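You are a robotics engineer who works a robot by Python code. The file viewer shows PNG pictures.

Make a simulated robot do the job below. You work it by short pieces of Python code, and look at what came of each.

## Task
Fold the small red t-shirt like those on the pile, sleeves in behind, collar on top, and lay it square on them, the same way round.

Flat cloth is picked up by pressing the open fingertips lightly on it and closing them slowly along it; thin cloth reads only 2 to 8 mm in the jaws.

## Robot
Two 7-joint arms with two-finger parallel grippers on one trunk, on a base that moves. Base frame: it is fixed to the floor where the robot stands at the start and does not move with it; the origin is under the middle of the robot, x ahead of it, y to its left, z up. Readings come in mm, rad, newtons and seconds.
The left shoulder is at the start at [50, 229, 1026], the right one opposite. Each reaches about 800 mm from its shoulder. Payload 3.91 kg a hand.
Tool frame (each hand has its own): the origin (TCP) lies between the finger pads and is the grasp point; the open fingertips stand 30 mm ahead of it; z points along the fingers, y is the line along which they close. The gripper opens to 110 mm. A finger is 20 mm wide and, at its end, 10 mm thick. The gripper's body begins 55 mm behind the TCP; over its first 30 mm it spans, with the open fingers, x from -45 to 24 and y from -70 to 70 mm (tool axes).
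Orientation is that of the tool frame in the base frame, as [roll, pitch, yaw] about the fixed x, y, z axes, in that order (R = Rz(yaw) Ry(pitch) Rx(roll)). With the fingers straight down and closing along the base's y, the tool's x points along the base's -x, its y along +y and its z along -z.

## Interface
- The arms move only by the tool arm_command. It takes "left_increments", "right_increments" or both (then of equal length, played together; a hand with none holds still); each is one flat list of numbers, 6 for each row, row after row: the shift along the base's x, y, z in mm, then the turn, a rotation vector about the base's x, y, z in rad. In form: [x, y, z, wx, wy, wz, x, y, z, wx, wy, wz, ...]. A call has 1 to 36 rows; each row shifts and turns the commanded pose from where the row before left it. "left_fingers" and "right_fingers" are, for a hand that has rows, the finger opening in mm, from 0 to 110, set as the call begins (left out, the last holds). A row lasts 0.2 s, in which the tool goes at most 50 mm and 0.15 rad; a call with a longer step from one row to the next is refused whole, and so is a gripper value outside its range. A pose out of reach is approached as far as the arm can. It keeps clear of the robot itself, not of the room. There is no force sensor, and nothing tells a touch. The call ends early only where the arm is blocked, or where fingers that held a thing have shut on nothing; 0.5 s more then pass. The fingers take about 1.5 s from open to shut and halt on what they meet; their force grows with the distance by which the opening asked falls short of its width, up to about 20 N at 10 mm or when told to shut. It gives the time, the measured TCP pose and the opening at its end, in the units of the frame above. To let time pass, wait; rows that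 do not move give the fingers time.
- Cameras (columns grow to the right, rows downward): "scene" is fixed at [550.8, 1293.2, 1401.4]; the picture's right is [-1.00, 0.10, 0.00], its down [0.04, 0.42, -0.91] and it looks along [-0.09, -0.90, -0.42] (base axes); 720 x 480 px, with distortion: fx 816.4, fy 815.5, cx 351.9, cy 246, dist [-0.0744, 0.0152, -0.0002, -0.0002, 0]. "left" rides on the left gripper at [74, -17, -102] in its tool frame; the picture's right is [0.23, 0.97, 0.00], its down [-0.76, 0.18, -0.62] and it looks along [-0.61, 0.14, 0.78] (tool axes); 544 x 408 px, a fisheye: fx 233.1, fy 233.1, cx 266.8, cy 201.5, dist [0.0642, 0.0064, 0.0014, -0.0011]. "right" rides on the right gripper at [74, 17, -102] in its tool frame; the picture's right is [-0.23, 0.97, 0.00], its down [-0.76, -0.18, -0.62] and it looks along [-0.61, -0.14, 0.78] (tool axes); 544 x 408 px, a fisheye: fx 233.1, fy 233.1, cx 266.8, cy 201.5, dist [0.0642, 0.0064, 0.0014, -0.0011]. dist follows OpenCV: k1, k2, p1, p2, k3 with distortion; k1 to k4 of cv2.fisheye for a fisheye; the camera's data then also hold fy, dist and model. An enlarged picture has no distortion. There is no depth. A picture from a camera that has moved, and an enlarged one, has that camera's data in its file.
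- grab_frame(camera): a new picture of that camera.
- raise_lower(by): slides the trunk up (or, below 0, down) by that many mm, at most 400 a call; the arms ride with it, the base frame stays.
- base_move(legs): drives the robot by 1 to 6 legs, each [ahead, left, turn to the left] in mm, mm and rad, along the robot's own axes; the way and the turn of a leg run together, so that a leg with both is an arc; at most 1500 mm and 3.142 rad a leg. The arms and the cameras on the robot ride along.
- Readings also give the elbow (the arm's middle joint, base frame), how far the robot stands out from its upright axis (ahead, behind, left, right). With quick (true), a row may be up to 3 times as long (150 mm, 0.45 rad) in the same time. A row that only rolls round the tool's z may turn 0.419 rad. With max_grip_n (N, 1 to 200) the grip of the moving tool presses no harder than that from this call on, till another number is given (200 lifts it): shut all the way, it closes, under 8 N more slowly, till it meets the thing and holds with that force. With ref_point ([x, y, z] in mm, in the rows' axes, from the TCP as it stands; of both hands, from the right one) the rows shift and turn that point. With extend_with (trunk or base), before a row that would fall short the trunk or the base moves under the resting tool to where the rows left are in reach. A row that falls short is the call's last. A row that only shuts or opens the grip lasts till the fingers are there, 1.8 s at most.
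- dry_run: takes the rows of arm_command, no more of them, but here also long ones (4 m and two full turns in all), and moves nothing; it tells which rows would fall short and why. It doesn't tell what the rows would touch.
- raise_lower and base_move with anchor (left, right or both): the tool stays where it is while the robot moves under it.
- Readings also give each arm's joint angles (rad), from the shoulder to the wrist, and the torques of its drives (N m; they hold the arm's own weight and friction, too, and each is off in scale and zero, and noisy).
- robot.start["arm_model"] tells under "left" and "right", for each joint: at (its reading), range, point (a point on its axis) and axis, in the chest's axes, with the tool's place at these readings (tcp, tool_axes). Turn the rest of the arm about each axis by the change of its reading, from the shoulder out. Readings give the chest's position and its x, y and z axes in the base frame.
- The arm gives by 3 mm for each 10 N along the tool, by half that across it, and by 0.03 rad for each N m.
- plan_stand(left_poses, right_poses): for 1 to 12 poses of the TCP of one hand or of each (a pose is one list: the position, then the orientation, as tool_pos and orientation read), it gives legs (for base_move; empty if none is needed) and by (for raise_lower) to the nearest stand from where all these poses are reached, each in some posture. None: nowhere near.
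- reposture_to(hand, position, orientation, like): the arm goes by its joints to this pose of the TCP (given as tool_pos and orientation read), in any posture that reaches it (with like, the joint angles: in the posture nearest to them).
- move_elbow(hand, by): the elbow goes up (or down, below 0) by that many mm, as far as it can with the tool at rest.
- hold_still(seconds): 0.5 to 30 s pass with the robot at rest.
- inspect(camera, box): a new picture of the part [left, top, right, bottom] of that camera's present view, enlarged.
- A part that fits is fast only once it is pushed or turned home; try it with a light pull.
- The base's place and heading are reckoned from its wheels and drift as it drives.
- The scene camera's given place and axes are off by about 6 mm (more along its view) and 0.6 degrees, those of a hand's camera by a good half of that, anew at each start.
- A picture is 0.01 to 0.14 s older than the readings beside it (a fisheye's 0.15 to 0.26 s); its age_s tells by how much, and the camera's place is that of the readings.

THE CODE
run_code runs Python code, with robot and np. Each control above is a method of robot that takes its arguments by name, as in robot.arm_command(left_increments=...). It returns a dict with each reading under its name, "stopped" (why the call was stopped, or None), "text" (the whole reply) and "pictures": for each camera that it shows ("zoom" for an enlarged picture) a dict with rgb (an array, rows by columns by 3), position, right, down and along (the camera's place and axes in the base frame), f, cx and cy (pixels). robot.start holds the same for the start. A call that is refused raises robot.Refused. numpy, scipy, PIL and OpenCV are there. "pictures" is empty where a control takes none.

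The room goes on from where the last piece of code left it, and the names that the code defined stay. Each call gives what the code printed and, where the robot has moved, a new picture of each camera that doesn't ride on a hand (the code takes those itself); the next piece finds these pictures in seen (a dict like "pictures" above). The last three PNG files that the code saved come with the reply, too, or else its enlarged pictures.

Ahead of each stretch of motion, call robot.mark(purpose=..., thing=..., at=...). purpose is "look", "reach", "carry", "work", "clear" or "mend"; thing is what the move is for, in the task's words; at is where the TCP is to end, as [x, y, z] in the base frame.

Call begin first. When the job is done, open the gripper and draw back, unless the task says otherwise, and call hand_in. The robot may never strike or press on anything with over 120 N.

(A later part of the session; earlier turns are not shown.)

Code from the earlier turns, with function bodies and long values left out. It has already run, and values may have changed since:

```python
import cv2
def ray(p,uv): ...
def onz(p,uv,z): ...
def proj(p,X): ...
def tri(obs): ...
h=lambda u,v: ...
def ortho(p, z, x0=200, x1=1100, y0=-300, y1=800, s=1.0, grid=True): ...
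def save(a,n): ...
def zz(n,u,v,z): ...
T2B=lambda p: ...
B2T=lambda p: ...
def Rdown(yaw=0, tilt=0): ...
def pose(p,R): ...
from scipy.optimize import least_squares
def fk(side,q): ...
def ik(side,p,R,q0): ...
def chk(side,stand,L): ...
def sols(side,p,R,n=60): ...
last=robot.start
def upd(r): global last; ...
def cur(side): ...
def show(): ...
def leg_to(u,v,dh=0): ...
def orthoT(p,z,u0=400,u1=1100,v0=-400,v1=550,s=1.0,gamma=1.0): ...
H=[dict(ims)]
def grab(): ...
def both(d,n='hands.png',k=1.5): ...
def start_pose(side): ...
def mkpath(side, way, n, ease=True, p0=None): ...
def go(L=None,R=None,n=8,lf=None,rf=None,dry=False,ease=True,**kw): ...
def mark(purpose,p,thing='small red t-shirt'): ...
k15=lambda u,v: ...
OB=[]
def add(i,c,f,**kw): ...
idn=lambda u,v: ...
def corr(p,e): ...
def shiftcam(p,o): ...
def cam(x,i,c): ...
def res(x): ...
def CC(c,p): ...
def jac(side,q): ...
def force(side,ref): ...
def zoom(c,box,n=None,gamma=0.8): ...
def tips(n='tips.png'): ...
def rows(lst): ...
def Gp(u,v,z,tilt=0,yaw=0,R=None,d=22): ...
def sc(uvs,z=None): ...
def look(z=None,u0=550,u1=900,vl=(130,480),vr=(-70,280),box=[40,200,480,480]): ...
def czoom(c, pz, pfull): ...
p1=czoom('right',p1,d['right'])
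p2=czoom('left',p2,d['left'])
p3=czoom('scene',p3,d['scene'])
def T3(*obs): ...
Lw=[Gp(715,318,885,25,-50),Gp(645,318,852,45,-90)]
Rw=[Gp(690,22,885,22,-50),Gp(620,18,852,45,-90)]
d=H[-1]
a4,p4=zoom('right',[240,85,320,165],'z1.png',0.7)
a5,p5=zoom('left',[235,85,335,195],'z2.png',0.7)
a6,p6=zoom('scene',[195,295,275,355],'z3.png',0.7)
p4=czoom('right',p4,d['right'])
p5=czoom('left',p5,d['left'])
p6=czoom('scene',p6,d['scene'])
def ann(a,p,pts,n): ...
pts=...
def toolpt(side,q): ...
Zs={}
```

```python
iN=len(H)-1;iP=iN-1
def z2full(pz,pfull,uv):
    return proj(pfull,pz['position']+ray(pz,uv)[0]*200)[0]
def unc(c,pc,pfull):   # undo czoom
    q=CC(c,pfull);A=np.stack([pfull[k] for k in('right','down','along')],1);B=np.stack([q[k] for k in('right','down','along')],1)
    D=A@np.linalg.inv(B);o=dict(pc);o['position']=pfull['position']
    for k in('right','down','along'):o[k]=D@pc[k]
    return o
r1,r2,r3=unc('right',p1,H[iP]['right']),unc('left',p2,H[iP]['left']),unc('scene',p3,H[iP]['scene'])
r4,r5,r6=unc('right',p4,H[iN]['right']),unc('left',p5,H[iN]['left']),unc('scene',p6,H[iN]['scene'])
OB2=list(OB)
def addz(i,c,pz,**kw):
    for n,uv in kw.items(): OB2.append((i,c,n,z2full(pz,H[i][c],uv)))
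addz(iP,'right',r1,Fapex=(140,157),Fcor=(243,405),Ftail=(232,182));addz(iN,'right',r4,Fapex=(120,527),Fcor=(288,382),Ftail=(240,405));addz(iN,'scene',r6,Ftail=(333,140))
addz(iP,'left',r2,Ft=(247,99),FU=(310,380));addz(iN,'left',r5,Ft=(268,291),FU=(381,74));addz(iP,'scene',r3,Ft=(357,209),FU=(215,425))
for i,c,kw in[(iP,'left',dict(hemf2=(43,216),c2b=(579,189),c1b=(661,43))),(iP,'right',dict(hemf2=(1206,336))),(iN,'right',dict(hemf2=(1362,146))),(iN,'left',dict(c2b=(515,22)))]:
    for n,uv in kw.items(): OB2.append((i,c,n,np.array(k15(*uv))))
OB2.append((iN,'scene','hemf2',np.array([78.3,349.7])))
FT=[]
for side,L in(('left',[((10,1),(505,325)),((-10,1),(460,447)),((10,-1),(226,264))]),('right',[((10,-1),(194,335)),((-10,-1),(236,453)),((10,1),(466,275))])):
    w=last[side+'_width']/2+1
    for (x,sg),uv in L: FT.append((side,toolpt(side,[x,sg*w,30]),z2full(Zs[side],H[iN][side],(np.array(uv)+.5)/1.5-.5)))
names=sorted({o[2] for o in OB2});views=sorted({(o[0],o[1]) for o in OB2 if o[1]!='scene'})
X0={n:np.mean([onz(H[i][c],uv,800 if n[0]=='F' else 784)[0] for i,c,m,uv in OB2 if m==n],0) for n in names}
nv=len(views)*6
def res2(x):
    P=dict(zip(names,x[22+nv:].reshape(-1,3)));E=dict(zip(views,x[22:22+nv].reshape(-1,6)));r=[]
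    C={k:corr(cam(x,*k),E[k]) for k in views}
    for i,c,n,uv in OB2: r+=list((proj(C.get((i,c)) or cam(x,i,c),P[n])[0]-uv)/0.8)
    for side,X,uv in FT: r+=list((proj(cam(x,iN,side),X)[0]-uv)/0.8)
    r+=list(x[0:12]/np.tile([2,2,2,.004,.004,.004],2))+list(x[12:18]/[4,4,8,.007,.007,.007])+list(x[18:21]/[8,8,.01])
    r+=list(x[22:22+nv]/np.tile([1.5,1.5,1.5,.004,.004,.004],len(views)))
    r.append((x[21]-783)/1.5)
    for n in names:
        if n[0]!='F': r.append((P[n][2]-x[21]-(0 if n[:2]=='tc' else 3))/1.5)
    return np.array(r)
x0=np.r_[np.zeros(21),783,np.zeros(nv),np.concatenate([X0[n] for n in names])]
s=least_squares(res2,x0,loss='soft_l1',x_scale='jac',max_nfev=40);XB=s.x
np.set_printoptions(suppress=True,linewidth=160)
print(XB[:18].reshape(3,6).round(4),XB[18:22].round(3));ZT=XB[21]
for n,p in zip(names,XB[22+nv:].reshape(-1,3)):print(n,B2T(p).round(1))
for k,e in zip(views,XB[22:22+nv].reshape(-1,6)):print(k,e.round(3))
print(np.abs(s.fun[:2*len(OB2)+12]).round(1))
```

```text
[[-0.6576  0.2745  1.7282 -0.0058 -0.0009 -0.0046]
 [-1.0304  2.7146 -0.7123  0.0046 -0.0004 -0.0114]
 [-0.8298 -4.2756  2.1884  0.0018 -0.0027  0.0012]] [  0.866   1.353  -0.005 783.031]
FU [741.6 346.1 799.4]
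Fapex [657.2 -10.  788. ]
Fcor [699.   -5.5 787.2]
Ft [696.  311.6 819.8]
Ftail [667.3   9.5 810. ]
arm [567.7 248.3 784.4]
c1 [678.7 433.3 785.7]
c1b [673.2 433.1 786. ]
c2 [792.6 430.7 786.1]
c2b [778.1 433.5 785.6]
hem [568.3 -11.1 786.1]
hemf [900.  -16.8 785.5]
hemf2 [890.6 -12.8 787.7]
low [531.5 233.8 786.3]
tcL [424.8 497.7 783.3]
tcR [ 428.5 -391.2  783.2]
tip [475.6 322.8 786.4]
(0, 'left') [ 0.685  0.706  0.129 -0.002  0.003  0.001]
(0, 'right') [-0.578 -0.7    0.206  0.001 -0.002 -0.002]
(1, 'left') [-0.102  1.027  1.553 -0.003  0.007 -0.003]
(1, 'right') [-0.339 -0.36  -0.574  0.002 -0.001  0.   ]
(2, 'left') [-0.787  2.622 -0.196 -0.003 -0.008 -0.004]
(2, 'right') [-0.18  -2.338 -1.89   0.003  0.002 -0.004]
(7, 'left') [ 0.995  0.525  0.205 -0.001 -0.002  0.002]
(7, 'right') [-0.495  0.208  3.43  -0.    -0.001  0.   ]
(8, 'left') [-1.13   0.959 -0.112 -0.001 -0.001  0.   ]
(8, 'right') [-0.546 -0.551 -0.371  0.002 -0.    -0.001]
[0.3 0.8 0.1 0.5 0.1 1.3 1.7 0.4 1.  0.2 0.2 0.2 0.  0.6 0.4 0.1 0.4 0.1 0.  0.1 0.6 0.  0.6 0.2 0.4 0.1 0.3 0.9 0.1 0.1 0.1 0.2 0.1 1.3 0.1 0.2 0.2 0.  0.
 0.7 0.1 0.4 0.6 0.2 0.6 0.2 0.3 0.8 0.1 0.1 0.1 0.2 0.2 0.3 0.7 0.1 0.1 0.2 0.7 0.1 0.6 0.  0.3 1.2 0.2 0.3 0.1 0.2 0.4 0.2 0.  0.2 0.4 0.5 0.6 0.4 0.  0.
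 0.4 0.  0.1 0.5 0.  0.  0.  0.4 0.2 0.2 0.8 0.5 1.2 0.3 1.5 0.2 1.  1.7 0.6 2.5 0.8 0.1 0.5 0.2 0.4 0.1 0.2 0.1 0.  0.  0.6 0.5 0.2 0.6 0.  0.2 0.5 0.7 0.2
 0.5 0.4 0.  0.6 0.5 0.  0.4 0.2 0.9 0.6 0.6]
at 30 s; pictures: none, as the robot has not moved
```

```python
mark('mend',Gp(702,317,813,45,-90)[0],'turned-back sleeve tip and hem corner of the small red t-shirt')
go(L=[Gp(684,317,820,45,-90),Gp(703,317,813,45,-90)],R=[Gp(660,13,819,45,-90),Gp(675,13,809,45,-90)],n=5,lf=30,rf=26);show()
zoom('scene',[180,280,400,480],'zs.png',0.7);tips()
```

```text
left [687.3 317.5 828.2] z [ 0.709 -0.003 -0.706] y [0.706 0.004 0.709] w 29.7 q [ 1.79  0.77 -2.06  2.15  0.67 -1.17  0.12] tau [13.82, -0.22, 5.18, -0.06, -0.63, -0.16, 0.0]
right [659.   12.8 824.4] z [ 0.707  0.004 -0.707] y [ 0.707 -0.     0.707] w 25.7 q [ 1.81  0.7  -2.09  2.23 -2.49  1.24  0.23] tau [9.29, 0.35, 4.89, 0.75, -0.57, 0.16, 0.06]
t 31.3 base [192. 155.] 0.002 chest z 1026.5
at 31 s; pictures: scene, zs.png, tips.png
```

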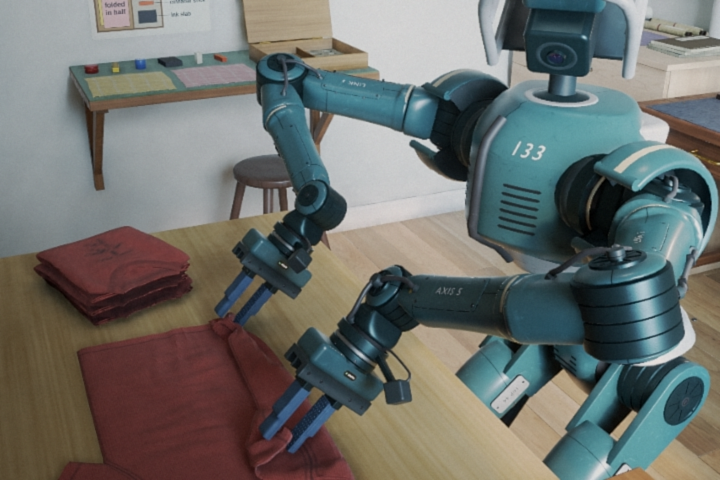

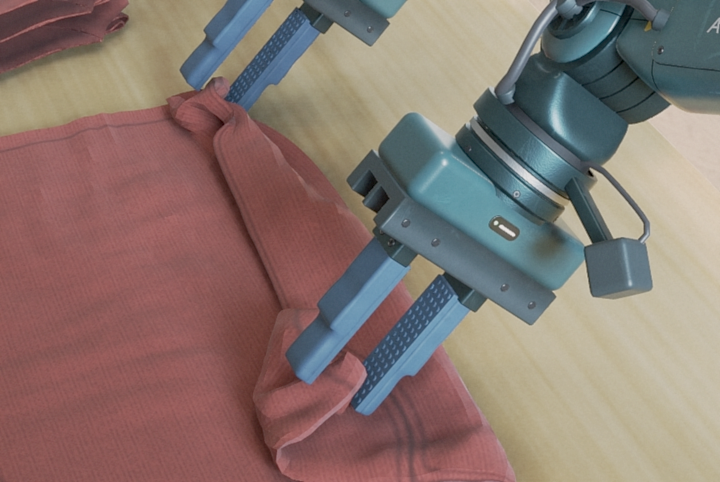

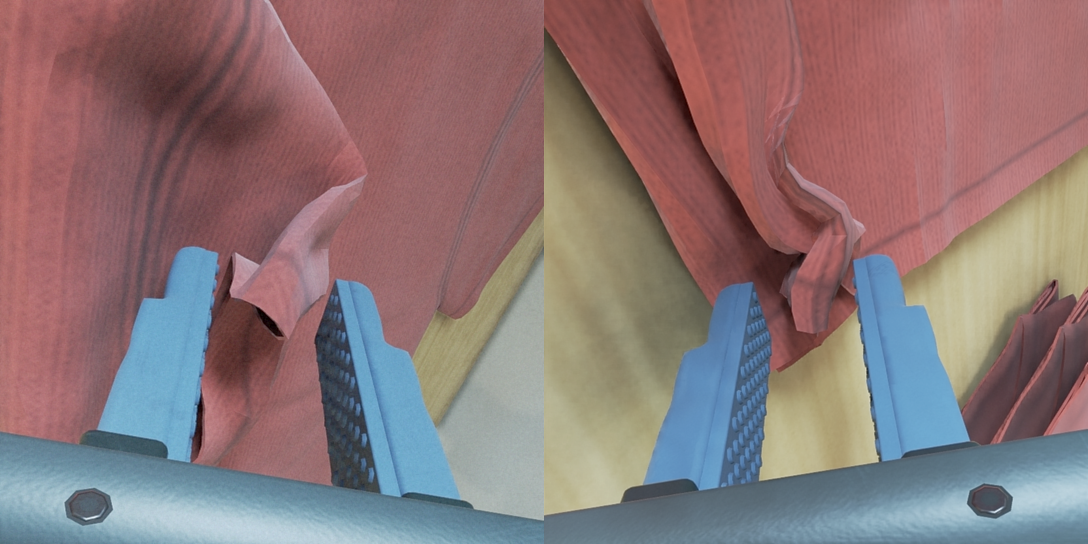

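```python
mark('mend',Gp(783,318,813,-22,-90)[0],'turned-back sleeve tip and hem corner of the small red t-shirt')
upd(robot.arm_command(left_increments=rows([[0,0,0]]),right_increments=rows([[0,0,0]]),left_fingers=0,right_fingers=0));print(last['left_width'],last['right_width'])
Lw=[Gp(718,317,830,30,-90),Gp(748,318,836,8,-90),Gp(777,318,818,-15,-90)];Rw=[Gp(684,12,818,28,-90),Gp(698,10,819,4,-90),Gp(714,8,810,-22,-90)]
r=go(L=Lw,R=Rw,n=12,dry=True)
if min(last['left_width'],last['right_width'])>1 and 'every row' in r['text']:
    go(L=Lw,R=Rw,n=12);show()
d=grab();both(d);zoom('scene',[120,280,400,480],'zs.png',0.7);tips()
```

```text
3.0 2.6
every row is in reach
left [782.7 317.8 839.3] z [-0.254  0.001 -0.967] y [ 0.967 -0.009 -0.254] w 3.0 q [ 1.65  0.18 -1.86  0.63  1.94 -1.71 -1.16] tau [20.78, 0.14, 3.09, -0.85, -0.06, -0.24, 0.04]
right [722.5   8.1 830.9] z [-0.371 -0.002 -0.928] y [ 0.928 -0.    -0.371] w 2.6 q [ 1.68  0.3  -1.89  0.96 -1.1   1.71 -0.95] tau [13.39, 0.51, 4.01, -0.82, 0.03, 0.24, 0.04]
t 35.2 base [192. 155.] 0.002 chest z 1026.3
at 35 s; pictures: scene, hands.png, zs.png, tips.png
```

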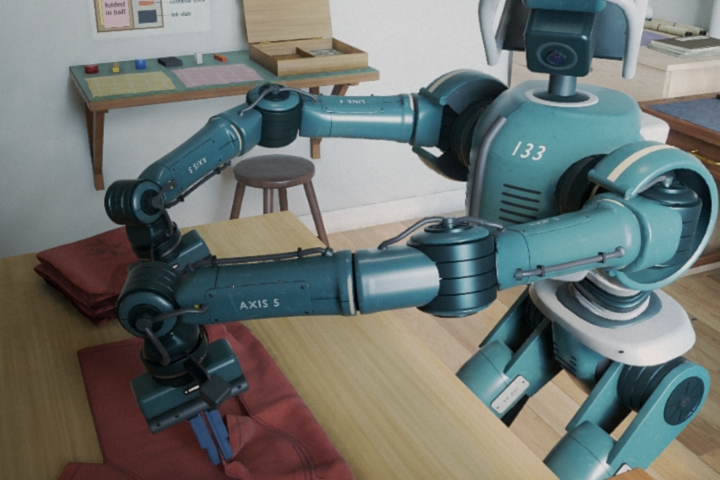

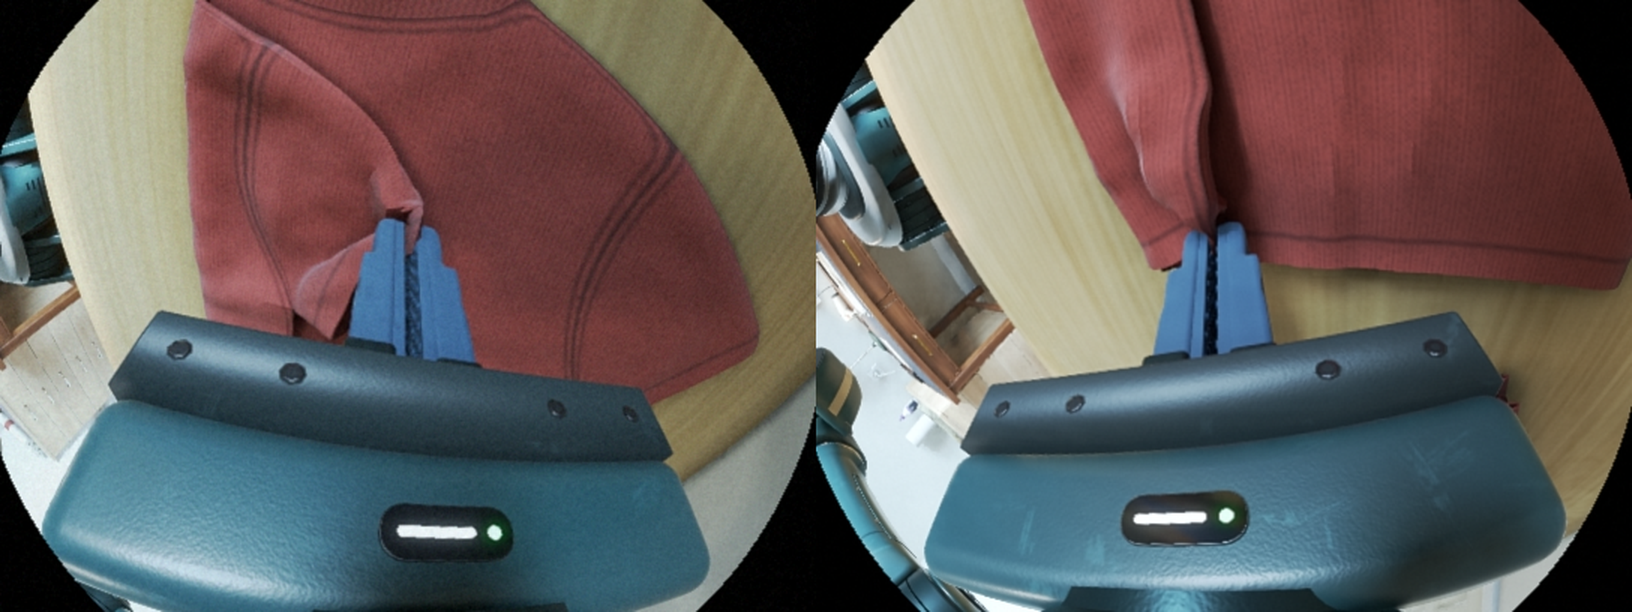

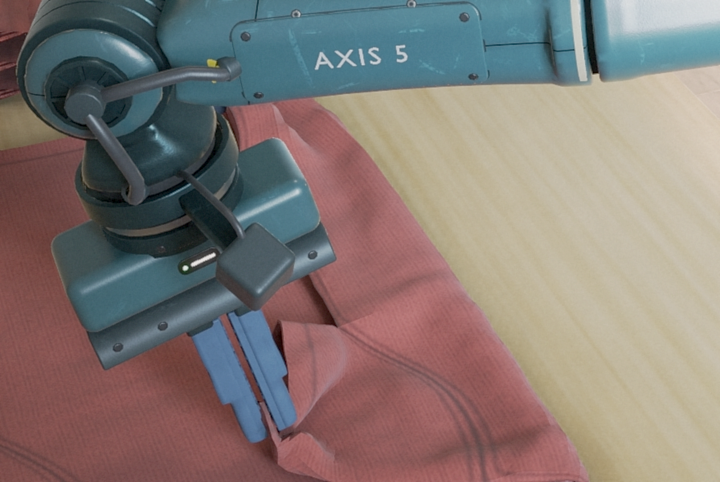

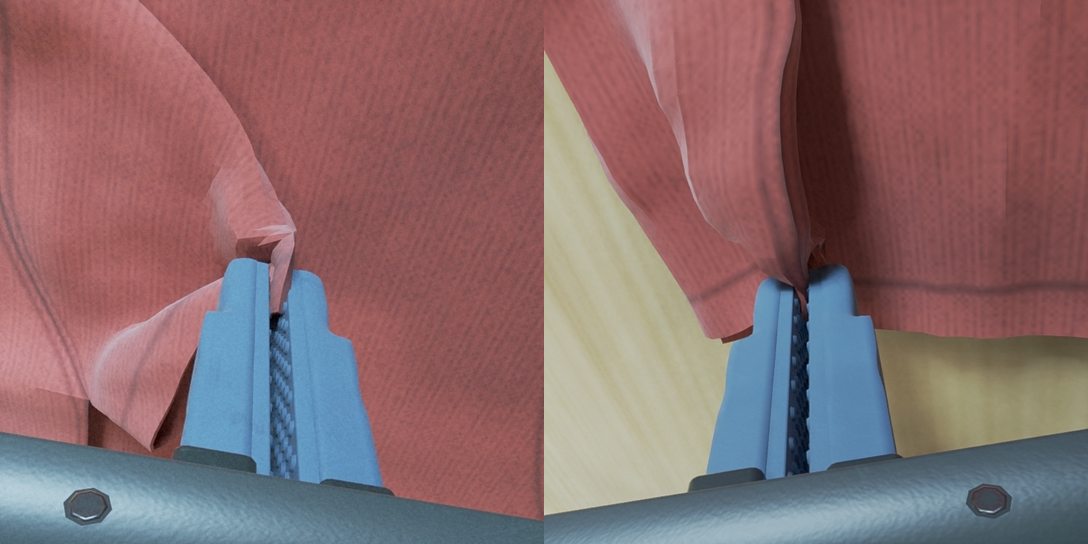

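```python
d=H[-1]
save(np.hstack([orthoT(CC('left',d['left']),ZT+6,580,1030,130,480,2),orthoT(CC('right',d['right']),ZT+6,580,1030,-70,280,2)]),'o.png')
```

```text
at 35 s; pictures: o.png
```

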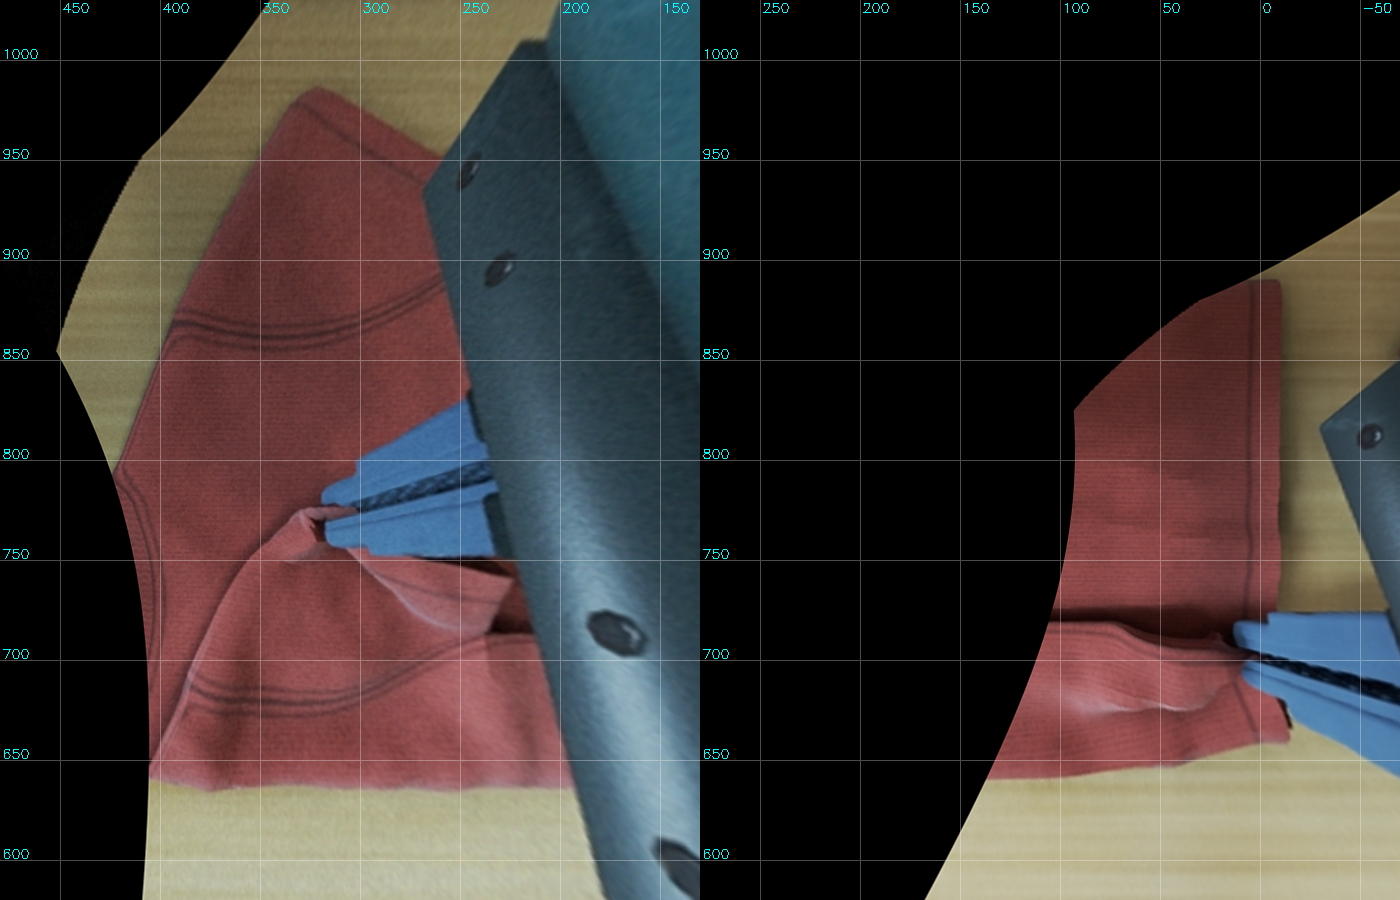

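```python
go(L=[Gp(790,319,808,-11,-90)],R=[Gp(721,7,804,-24,-90)],n=3)
mark('clear',Gp(810,318,875,0,-90)[0],'near side and sleeve of the small red t-shirt')
go(L=[Gp(798,319,807,-8,-90)],R=[Gp(729,7,806,-21,-90)],n=2,lf=16,rf=16)
go(L=[Gp(814,319,812,-2,-90),Gp(815,318,868,0,-90)],R=[Gp(745,8,814,-14,-90),Gp(735,8,868,0,-90)],n=6);show()
d=grab();both(d);zoom('scene',[120,280,400,480],'zs.png',0.7)
save(np.hstack([orthoT(CC('left',d['left']),ZT+6,580,1030,130,480,2),orthoT(CC('right',d['right']),ZT+6,580,1030,-170,180,2)]),'o.png')
```

```text
left [814.7 317.7 889.9] z [ 0.001  0.002 -1.   ] y [ 1.    -0.004  0.001] w 16.2 q [ 1.77  0.26 -1.86  0.78  1.88 -1.54 -1.08] tau [21.14, 0.15, 3.71, -1.12, -0.11, 0.01, 0.02]
right [734.7   8.3 890.1] z [-0.002  0.    -1.   ] y [ 1.    -0.002 -0.002] w 15.5 q [ 1.88  0.46 -1.9   1.33 -1.25  1.46 -0.76] tau [12.14, -0.34, 5.35, -1.86, 0.01, 0.08, 0.01]
t 39.2 base [192. 155.] 0.002 chest z 1026.0
at 39 s; pictures: scene, hands.png, zs.png, o.png
```

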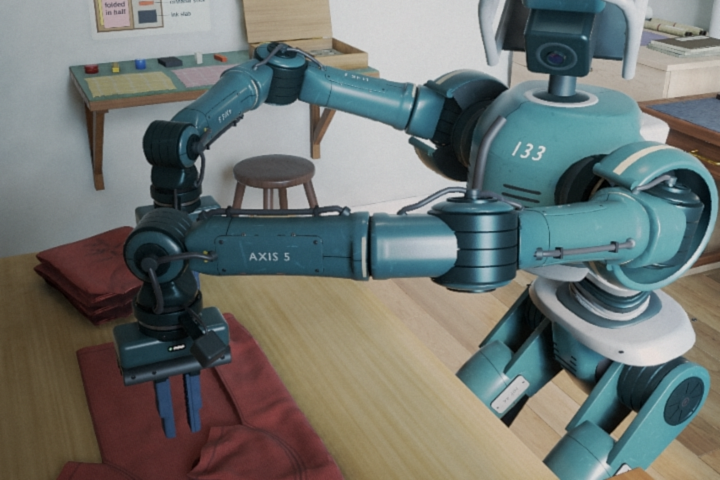

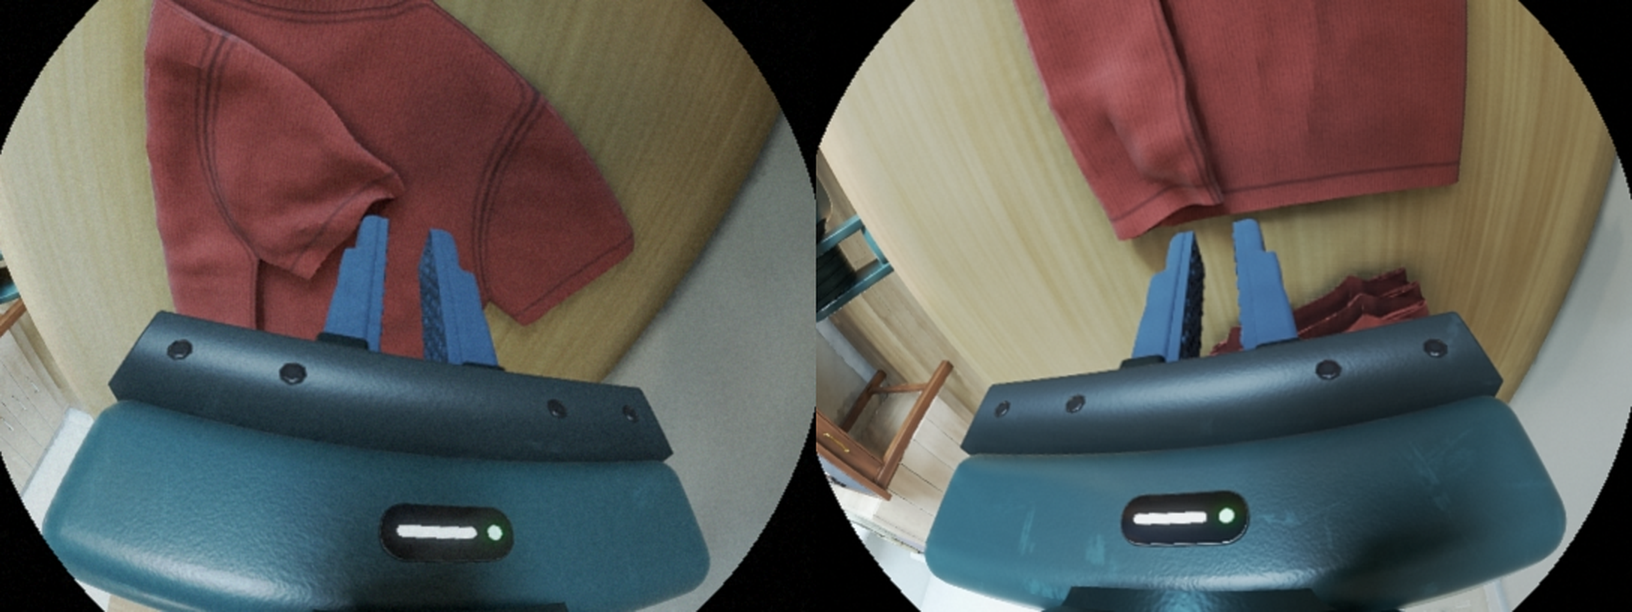

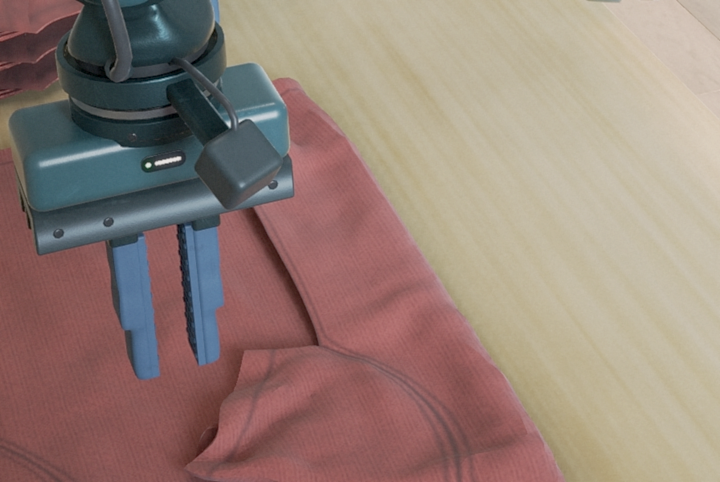

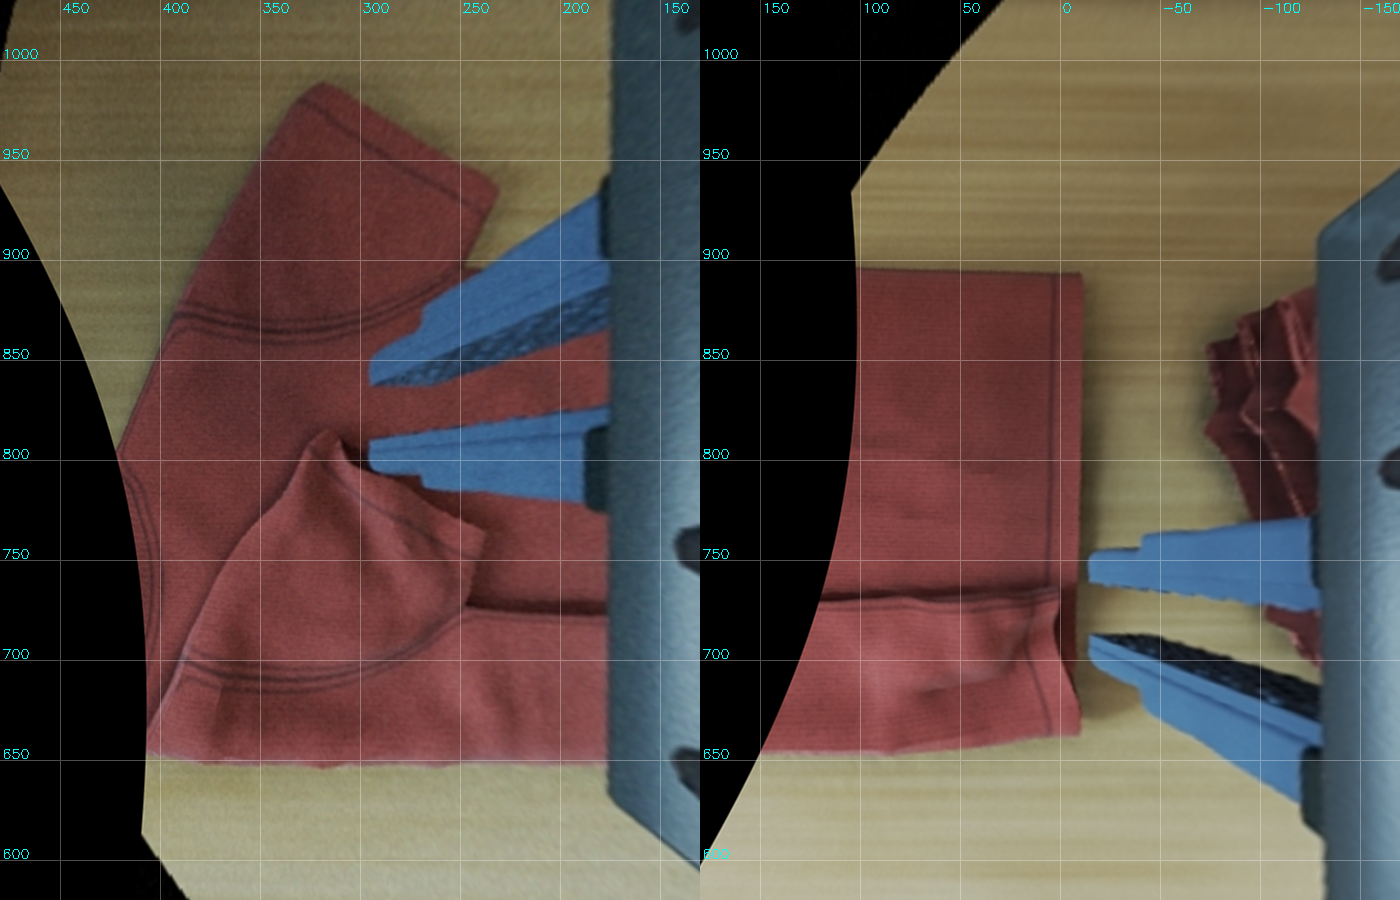

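```python
d=H[-1]
print(B2T(onz(CC('left',d['left']),[k15(612,380),k15(700,250),k15(775,120)],ZT)).round(0))
print(B2T(onz(CC('right',d['right']),[k15(1528,395),k15(1580,280),k15(1615,160)],ZT)).round(0))
d8=H[8]
print(B2T(onz(CC('right',d8['right']),[k15(1408,50),k15(1413,150),k15(1408,250)],ZT)).round(0))
print(B2T(onz(CC('left',d8['left']),[k15(623,48),k15(560,180),k15(505,293)],ZT)).round(0))
both(d8,'z1.png');both(H[7],'z2.png')
a,p=zoom('scene',[90,300,260,450],'z3.png');p=czoom('scene',p,d['scene'])
ann(a,p,[B2T(toolpt('left',[x,y,z])) for x in(24,) for y in(-70,70) for z in(-55,-85,-110)]+[B2T(toolpt('left',[10,y,30])) for y in(-8,8)],'z3.png')
```

```text
[[1079.  174.  783.]
 [1063.  338.  783.]
 [1064.  457.  783.]]
[[1090. -326.  783.]
 [1075. -130.  783.]
 [1066.   -5.  783.]]
[[1071.   75.  783.]
 [1084.  -71.  783.]
 [1089. -253.  783.]]
[[1061.  497.  783.]
 [1028.  300.  783.]
 [1026.  101.  783.]]
at 39 s; pictures: z1.png, z2.png, z3.png
```

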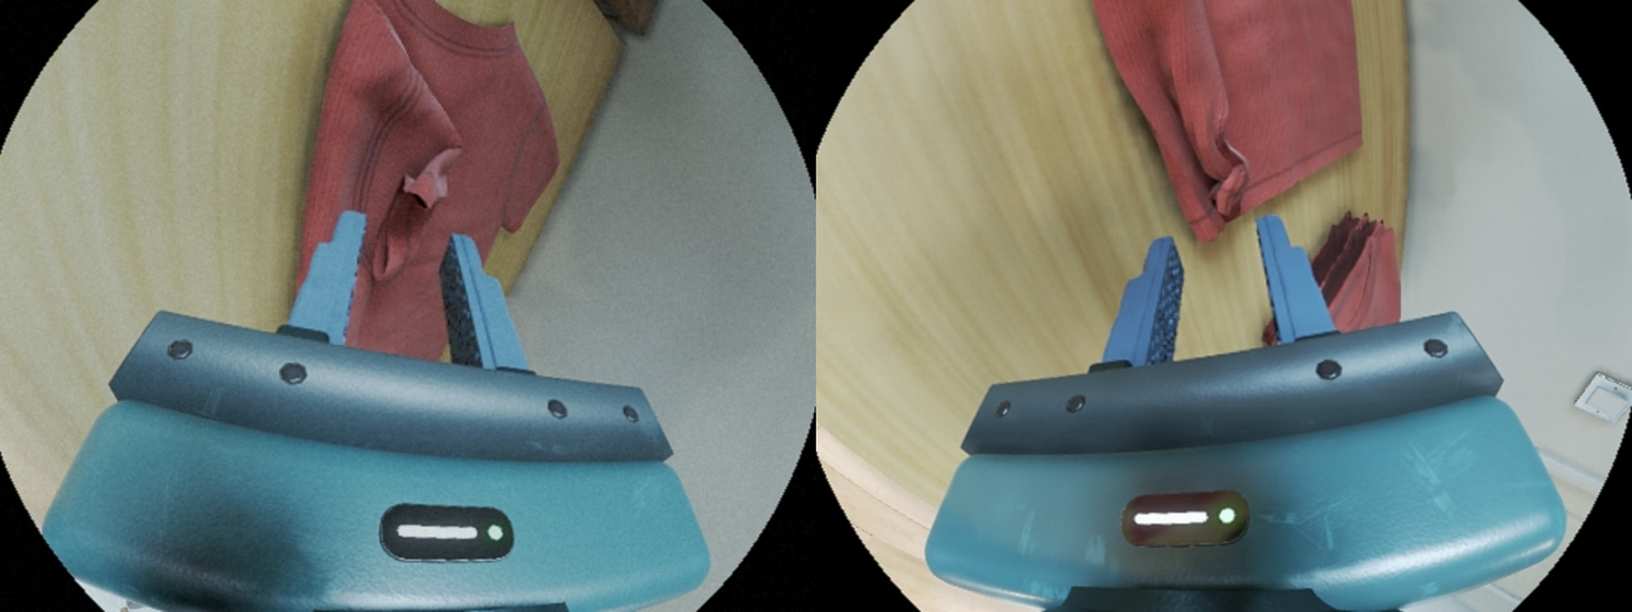

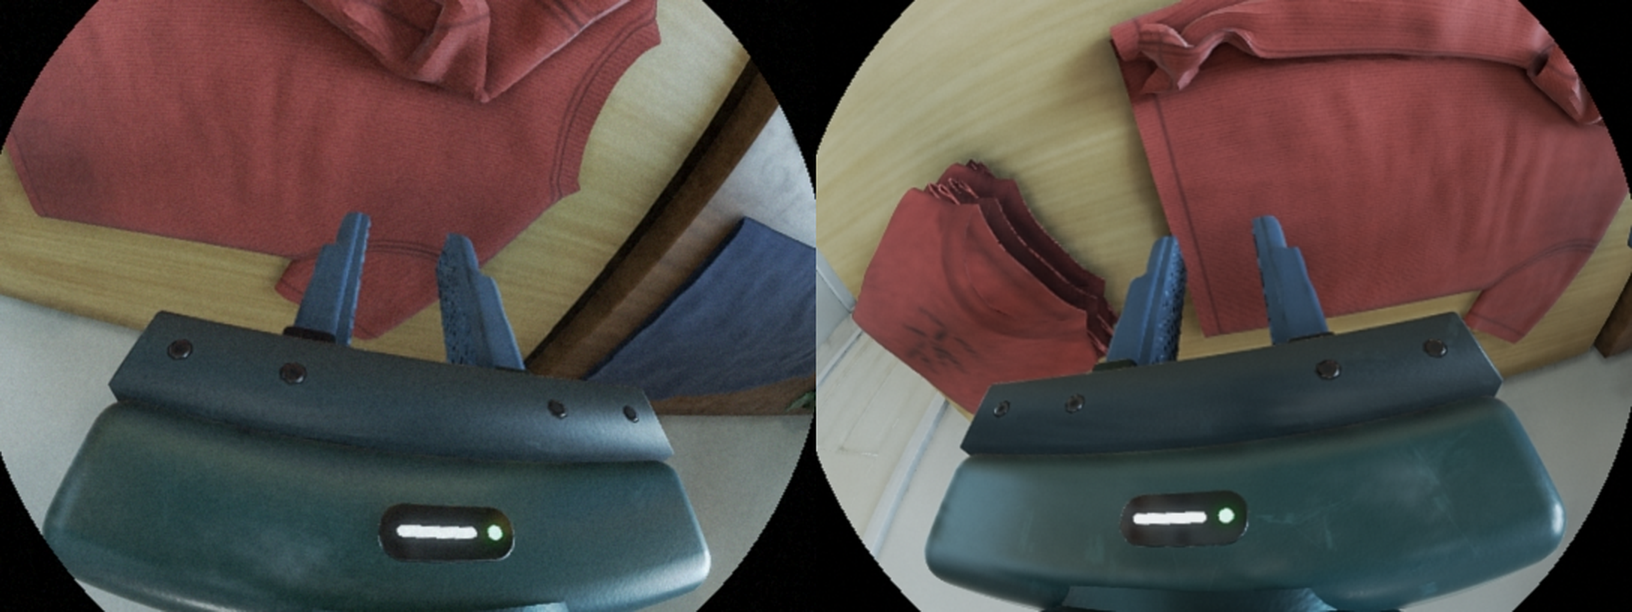

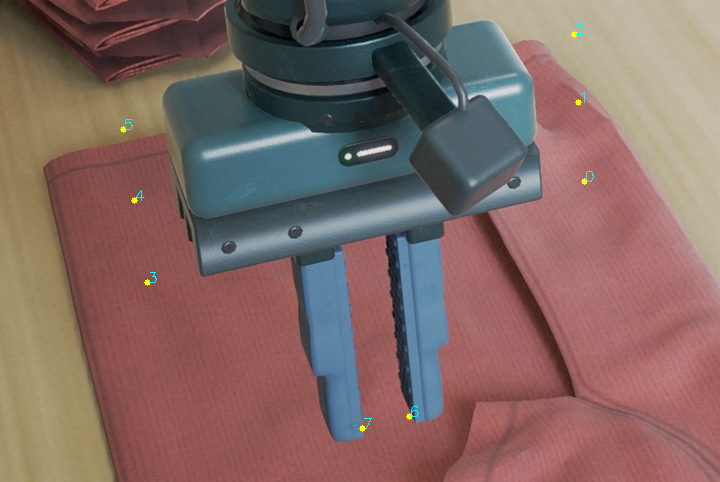

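```python
mark('reach',[956,318,890],'far sleeve and hem corner of the small red t-shirt')
upd(robot.base_move(legs=[[140.,0.,0.]]));show()
d=grab();both(d)
save(np.hstack([orthoT(CC('left',d['left']),ZT+4,630,1080,130,480,2),orthoT(CC('right',d['right']),ZT+4,630,1080,-170,180,2)]),'o.png')
```

```text
STOPPED stopped in leg 1: the robot was blocked (the scanner: something stands in the base's way); the commanded pose is now the measured one
left [941.6 317.1 889.6] z [ 0.002  0.002 -1.   ] y [ 1.    -0.004  0.002] w 16.2 q [ 1.77  0.26 -1.86  0.78  1.88 -1.54 -1.08] tau [20.77, -0.09, 3.57, -1.26, -0.08, -0.05, 0.01]
right [860.4   7.7 890.1] z [-0.004  0.    -1.   ] y [ 1.    -0.004 -0.004] w 15.5 q [ 1.88  0.46 -1.9   1.33 -1.25  1.46 -0.76] tau [12.28, 0.06, 5.14, -1.63, -0.05, 0.01, 0.02]
t 44.9 base [316. 154.] -0.003 chest z 1026.0
at 45 s; pictures: scene, hands.png, o.png
```

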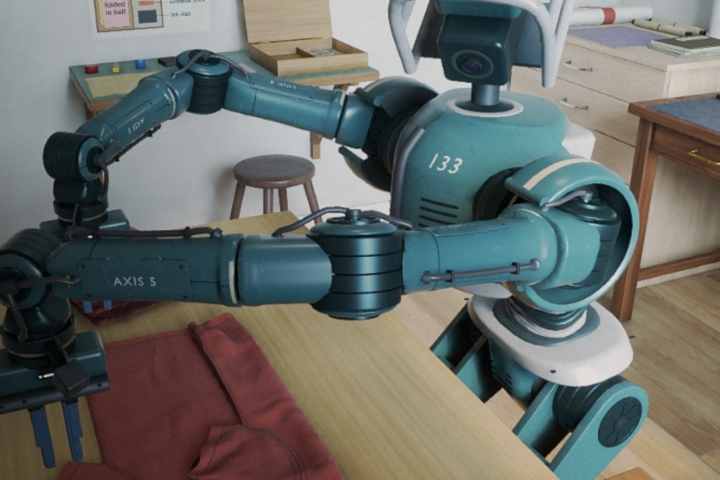

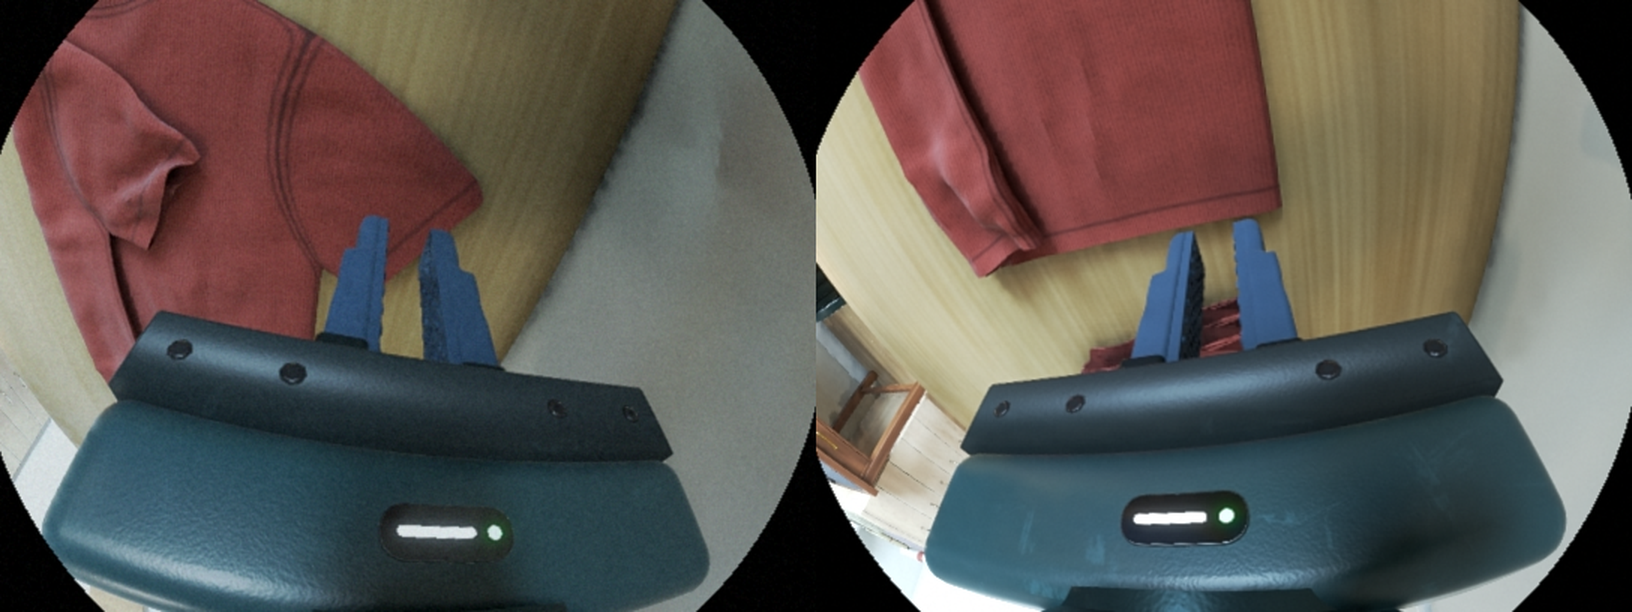

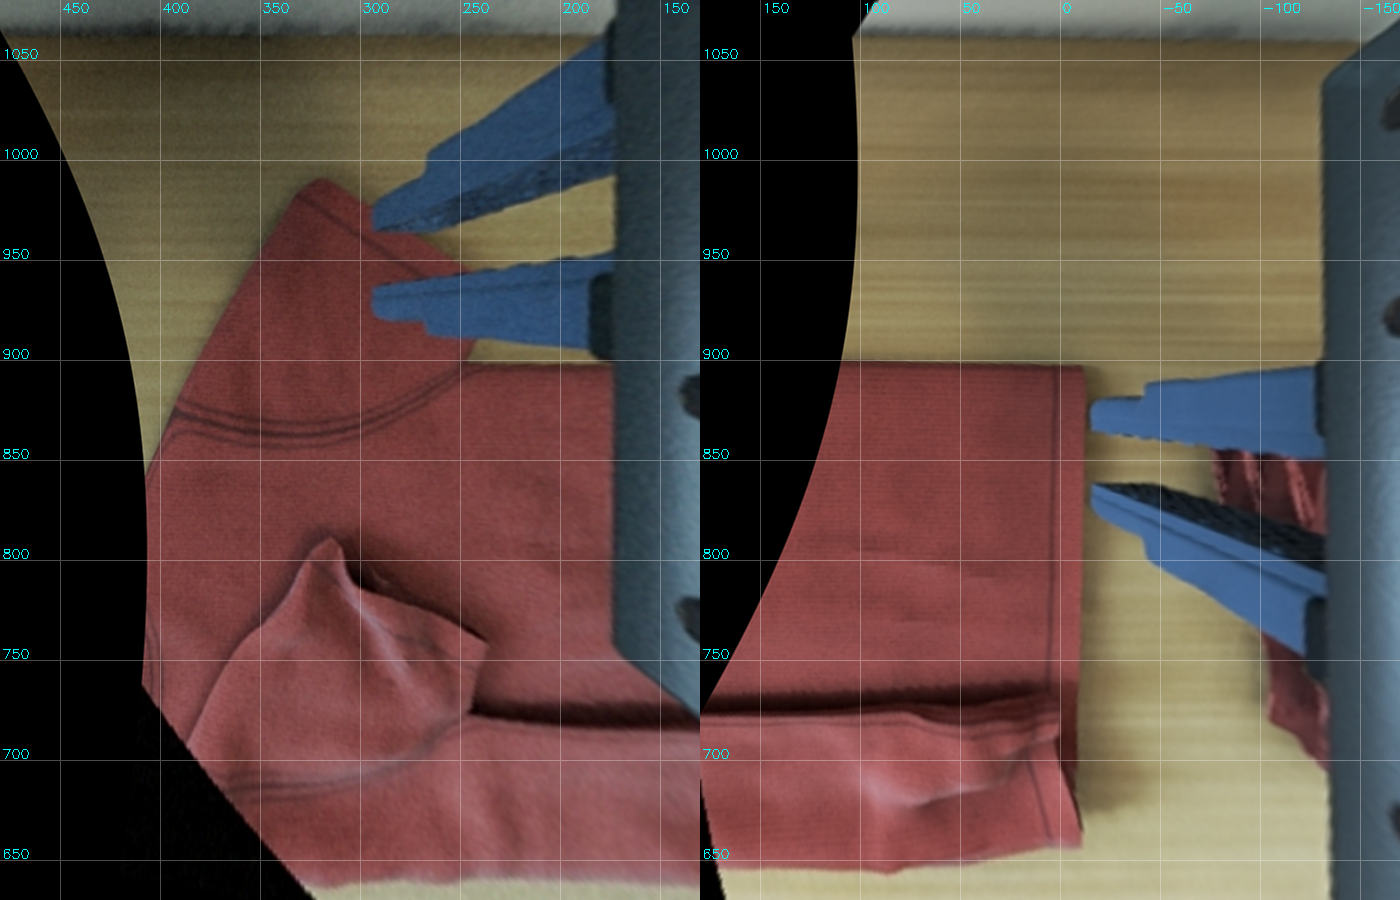

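```python
Tp=lambda u,v,z,tilt=0,yaw=-90:Gp(u,v,z,tilt,yaw,d=30)
Lw=[Tp(963,316,808),Tp(963,316,789)];Rw=[Tp(876,3,808),Tp(876,3,789)]
r=go(L=Lw,R=Rw,n=6,dry=True)
if 'every row' in r['text']:
    mark('reach',[963,316,813],'far sleeve and hem corner of the small red t-shirt')
    go(L=Lw,R=Rw,n=6,lf=34,rf=32);show();ref=last
    go(L=[Tp(963,316,782)],R=[Tp(876,3,782)],n=2);show();print(force('left',ref),force('right',ref))
    tips()
```

```text
every row is in reach
left [963.  316.2 819.2] z [ 0.002 -0.    -1.   ] y [ 1.    -0.004  0.002] w 34.0 q [ 1.62  0.15 -1.85  0.55  1.82 -1.47 -1.19] tau [21.53, 0.27, 2.86, -0.86, -0.1, -0.02, 0.03]
right [876.4   3.2 818.1] z [-0.006  0.    -1.   ] y [ 1.    -0.004 -0.006] w 31.4 q [ 1.75  0.43 -1.94  1.26 -1.32  1.35 -0.8 ] tau [12.86, 0.72, 4.93, -0.9, -0.09, -0.04, 0.07]
t 46.5 base [316. 154.] -0.003 chest z 1026.0
left [963.3 315.8 817.2] z [ 0.002  0.002 -1.   ] y [1.    0.005 0.002] w 34.0 q [ 1.61  0.14 -1.84  0.52  1.82 -1.47 -1.19] tau [15.04, -0.13, 1.73, -0.72, -0.02, 0.07, -0.05]
right [875.8   3.2 815.3] z [ 0.006 -0.003 -1.   ] y [1.    0.005 0.006] w 31.4 q [ 1.74  0.43 -1.94  1.27 -1.33  1.34 -0.8 ] tau [10.5, -0.21, 3.77, -0.54, -0.01, 0.05, 0.03]
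t 47.3 base [316. 154.] -0.003 chest z 1026.4
[-1.8  0.6 11.2] [-0.3 -1.3  4.9]
at 47 s; pictures: scene, tips.png
```

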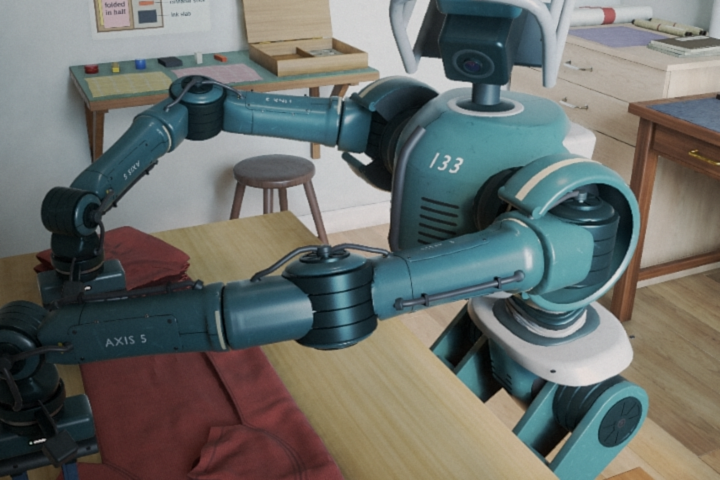

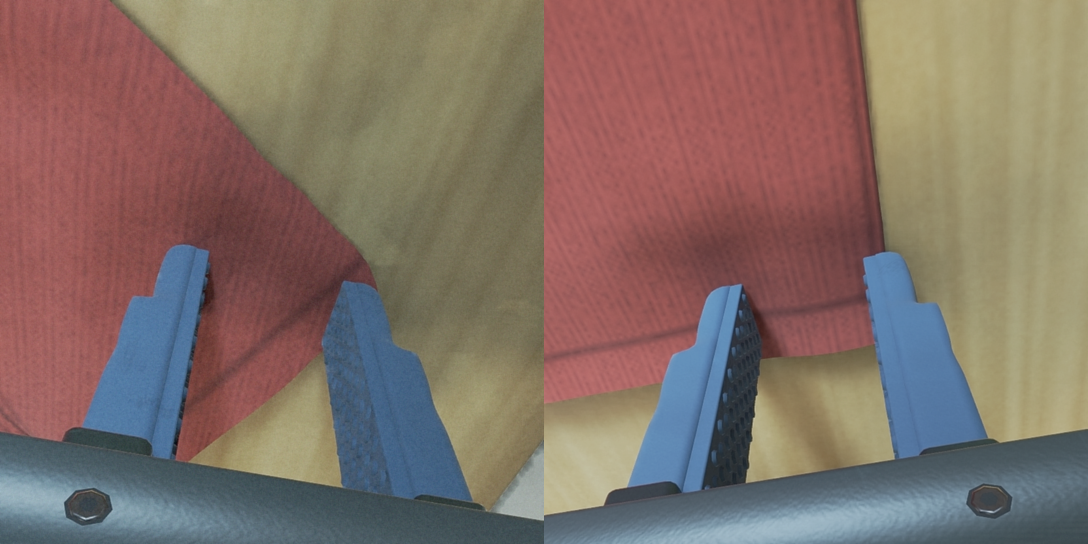

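```python
mark('work',[950,316,815],'far sleeve and hem corner of the small red t-shirt')
rw=rows([[-1.6,0,0]]*5+[[0,0,0]])
upd(robot.arm_command(left_increments=rw,right_increments=rw,left_fingers=0,right_fingers=0,max_grip_n=7));print(last['left_width'],last['right_width'])
rw=rows([[-3,0,0],[-2,0,0],[0,0,0]])
upd(robot.arm_command(left_increments=rw,right_increments=rw,left_fingers=0,right_fingers=0,max_grip_n=200));show()
d=grab();both(d);tips()
```

```text
5.0 4.6
left [950.9 315.7 817.4] z [ 0.007 -0.002 -1.   ] y [1.    0.003 0.007] w 3.3 q [ 1.64  0.22 -1.88  0.71  1.84 -1.43 -1.1 ] tau [14.75, 0.16, 2.15, -0.54, 0.03, -0.3, 0.03]
right [863.    3.1 815.8] z [ 0.013  0.003 -1.   ] y [1.    0.006 0.013] w 4.3 q [ 1.76  0.47 -1.94  1.35 -1.35  1.32 -0.76] tau [9.96, 0.12, 3.64, -0.85, 0.03, 0.19, -0.03]
t 50.5 base [316. 154.] -0.003 chest z 1026.6
at 51 s; pictures: scene, hands.png, tips.png
```

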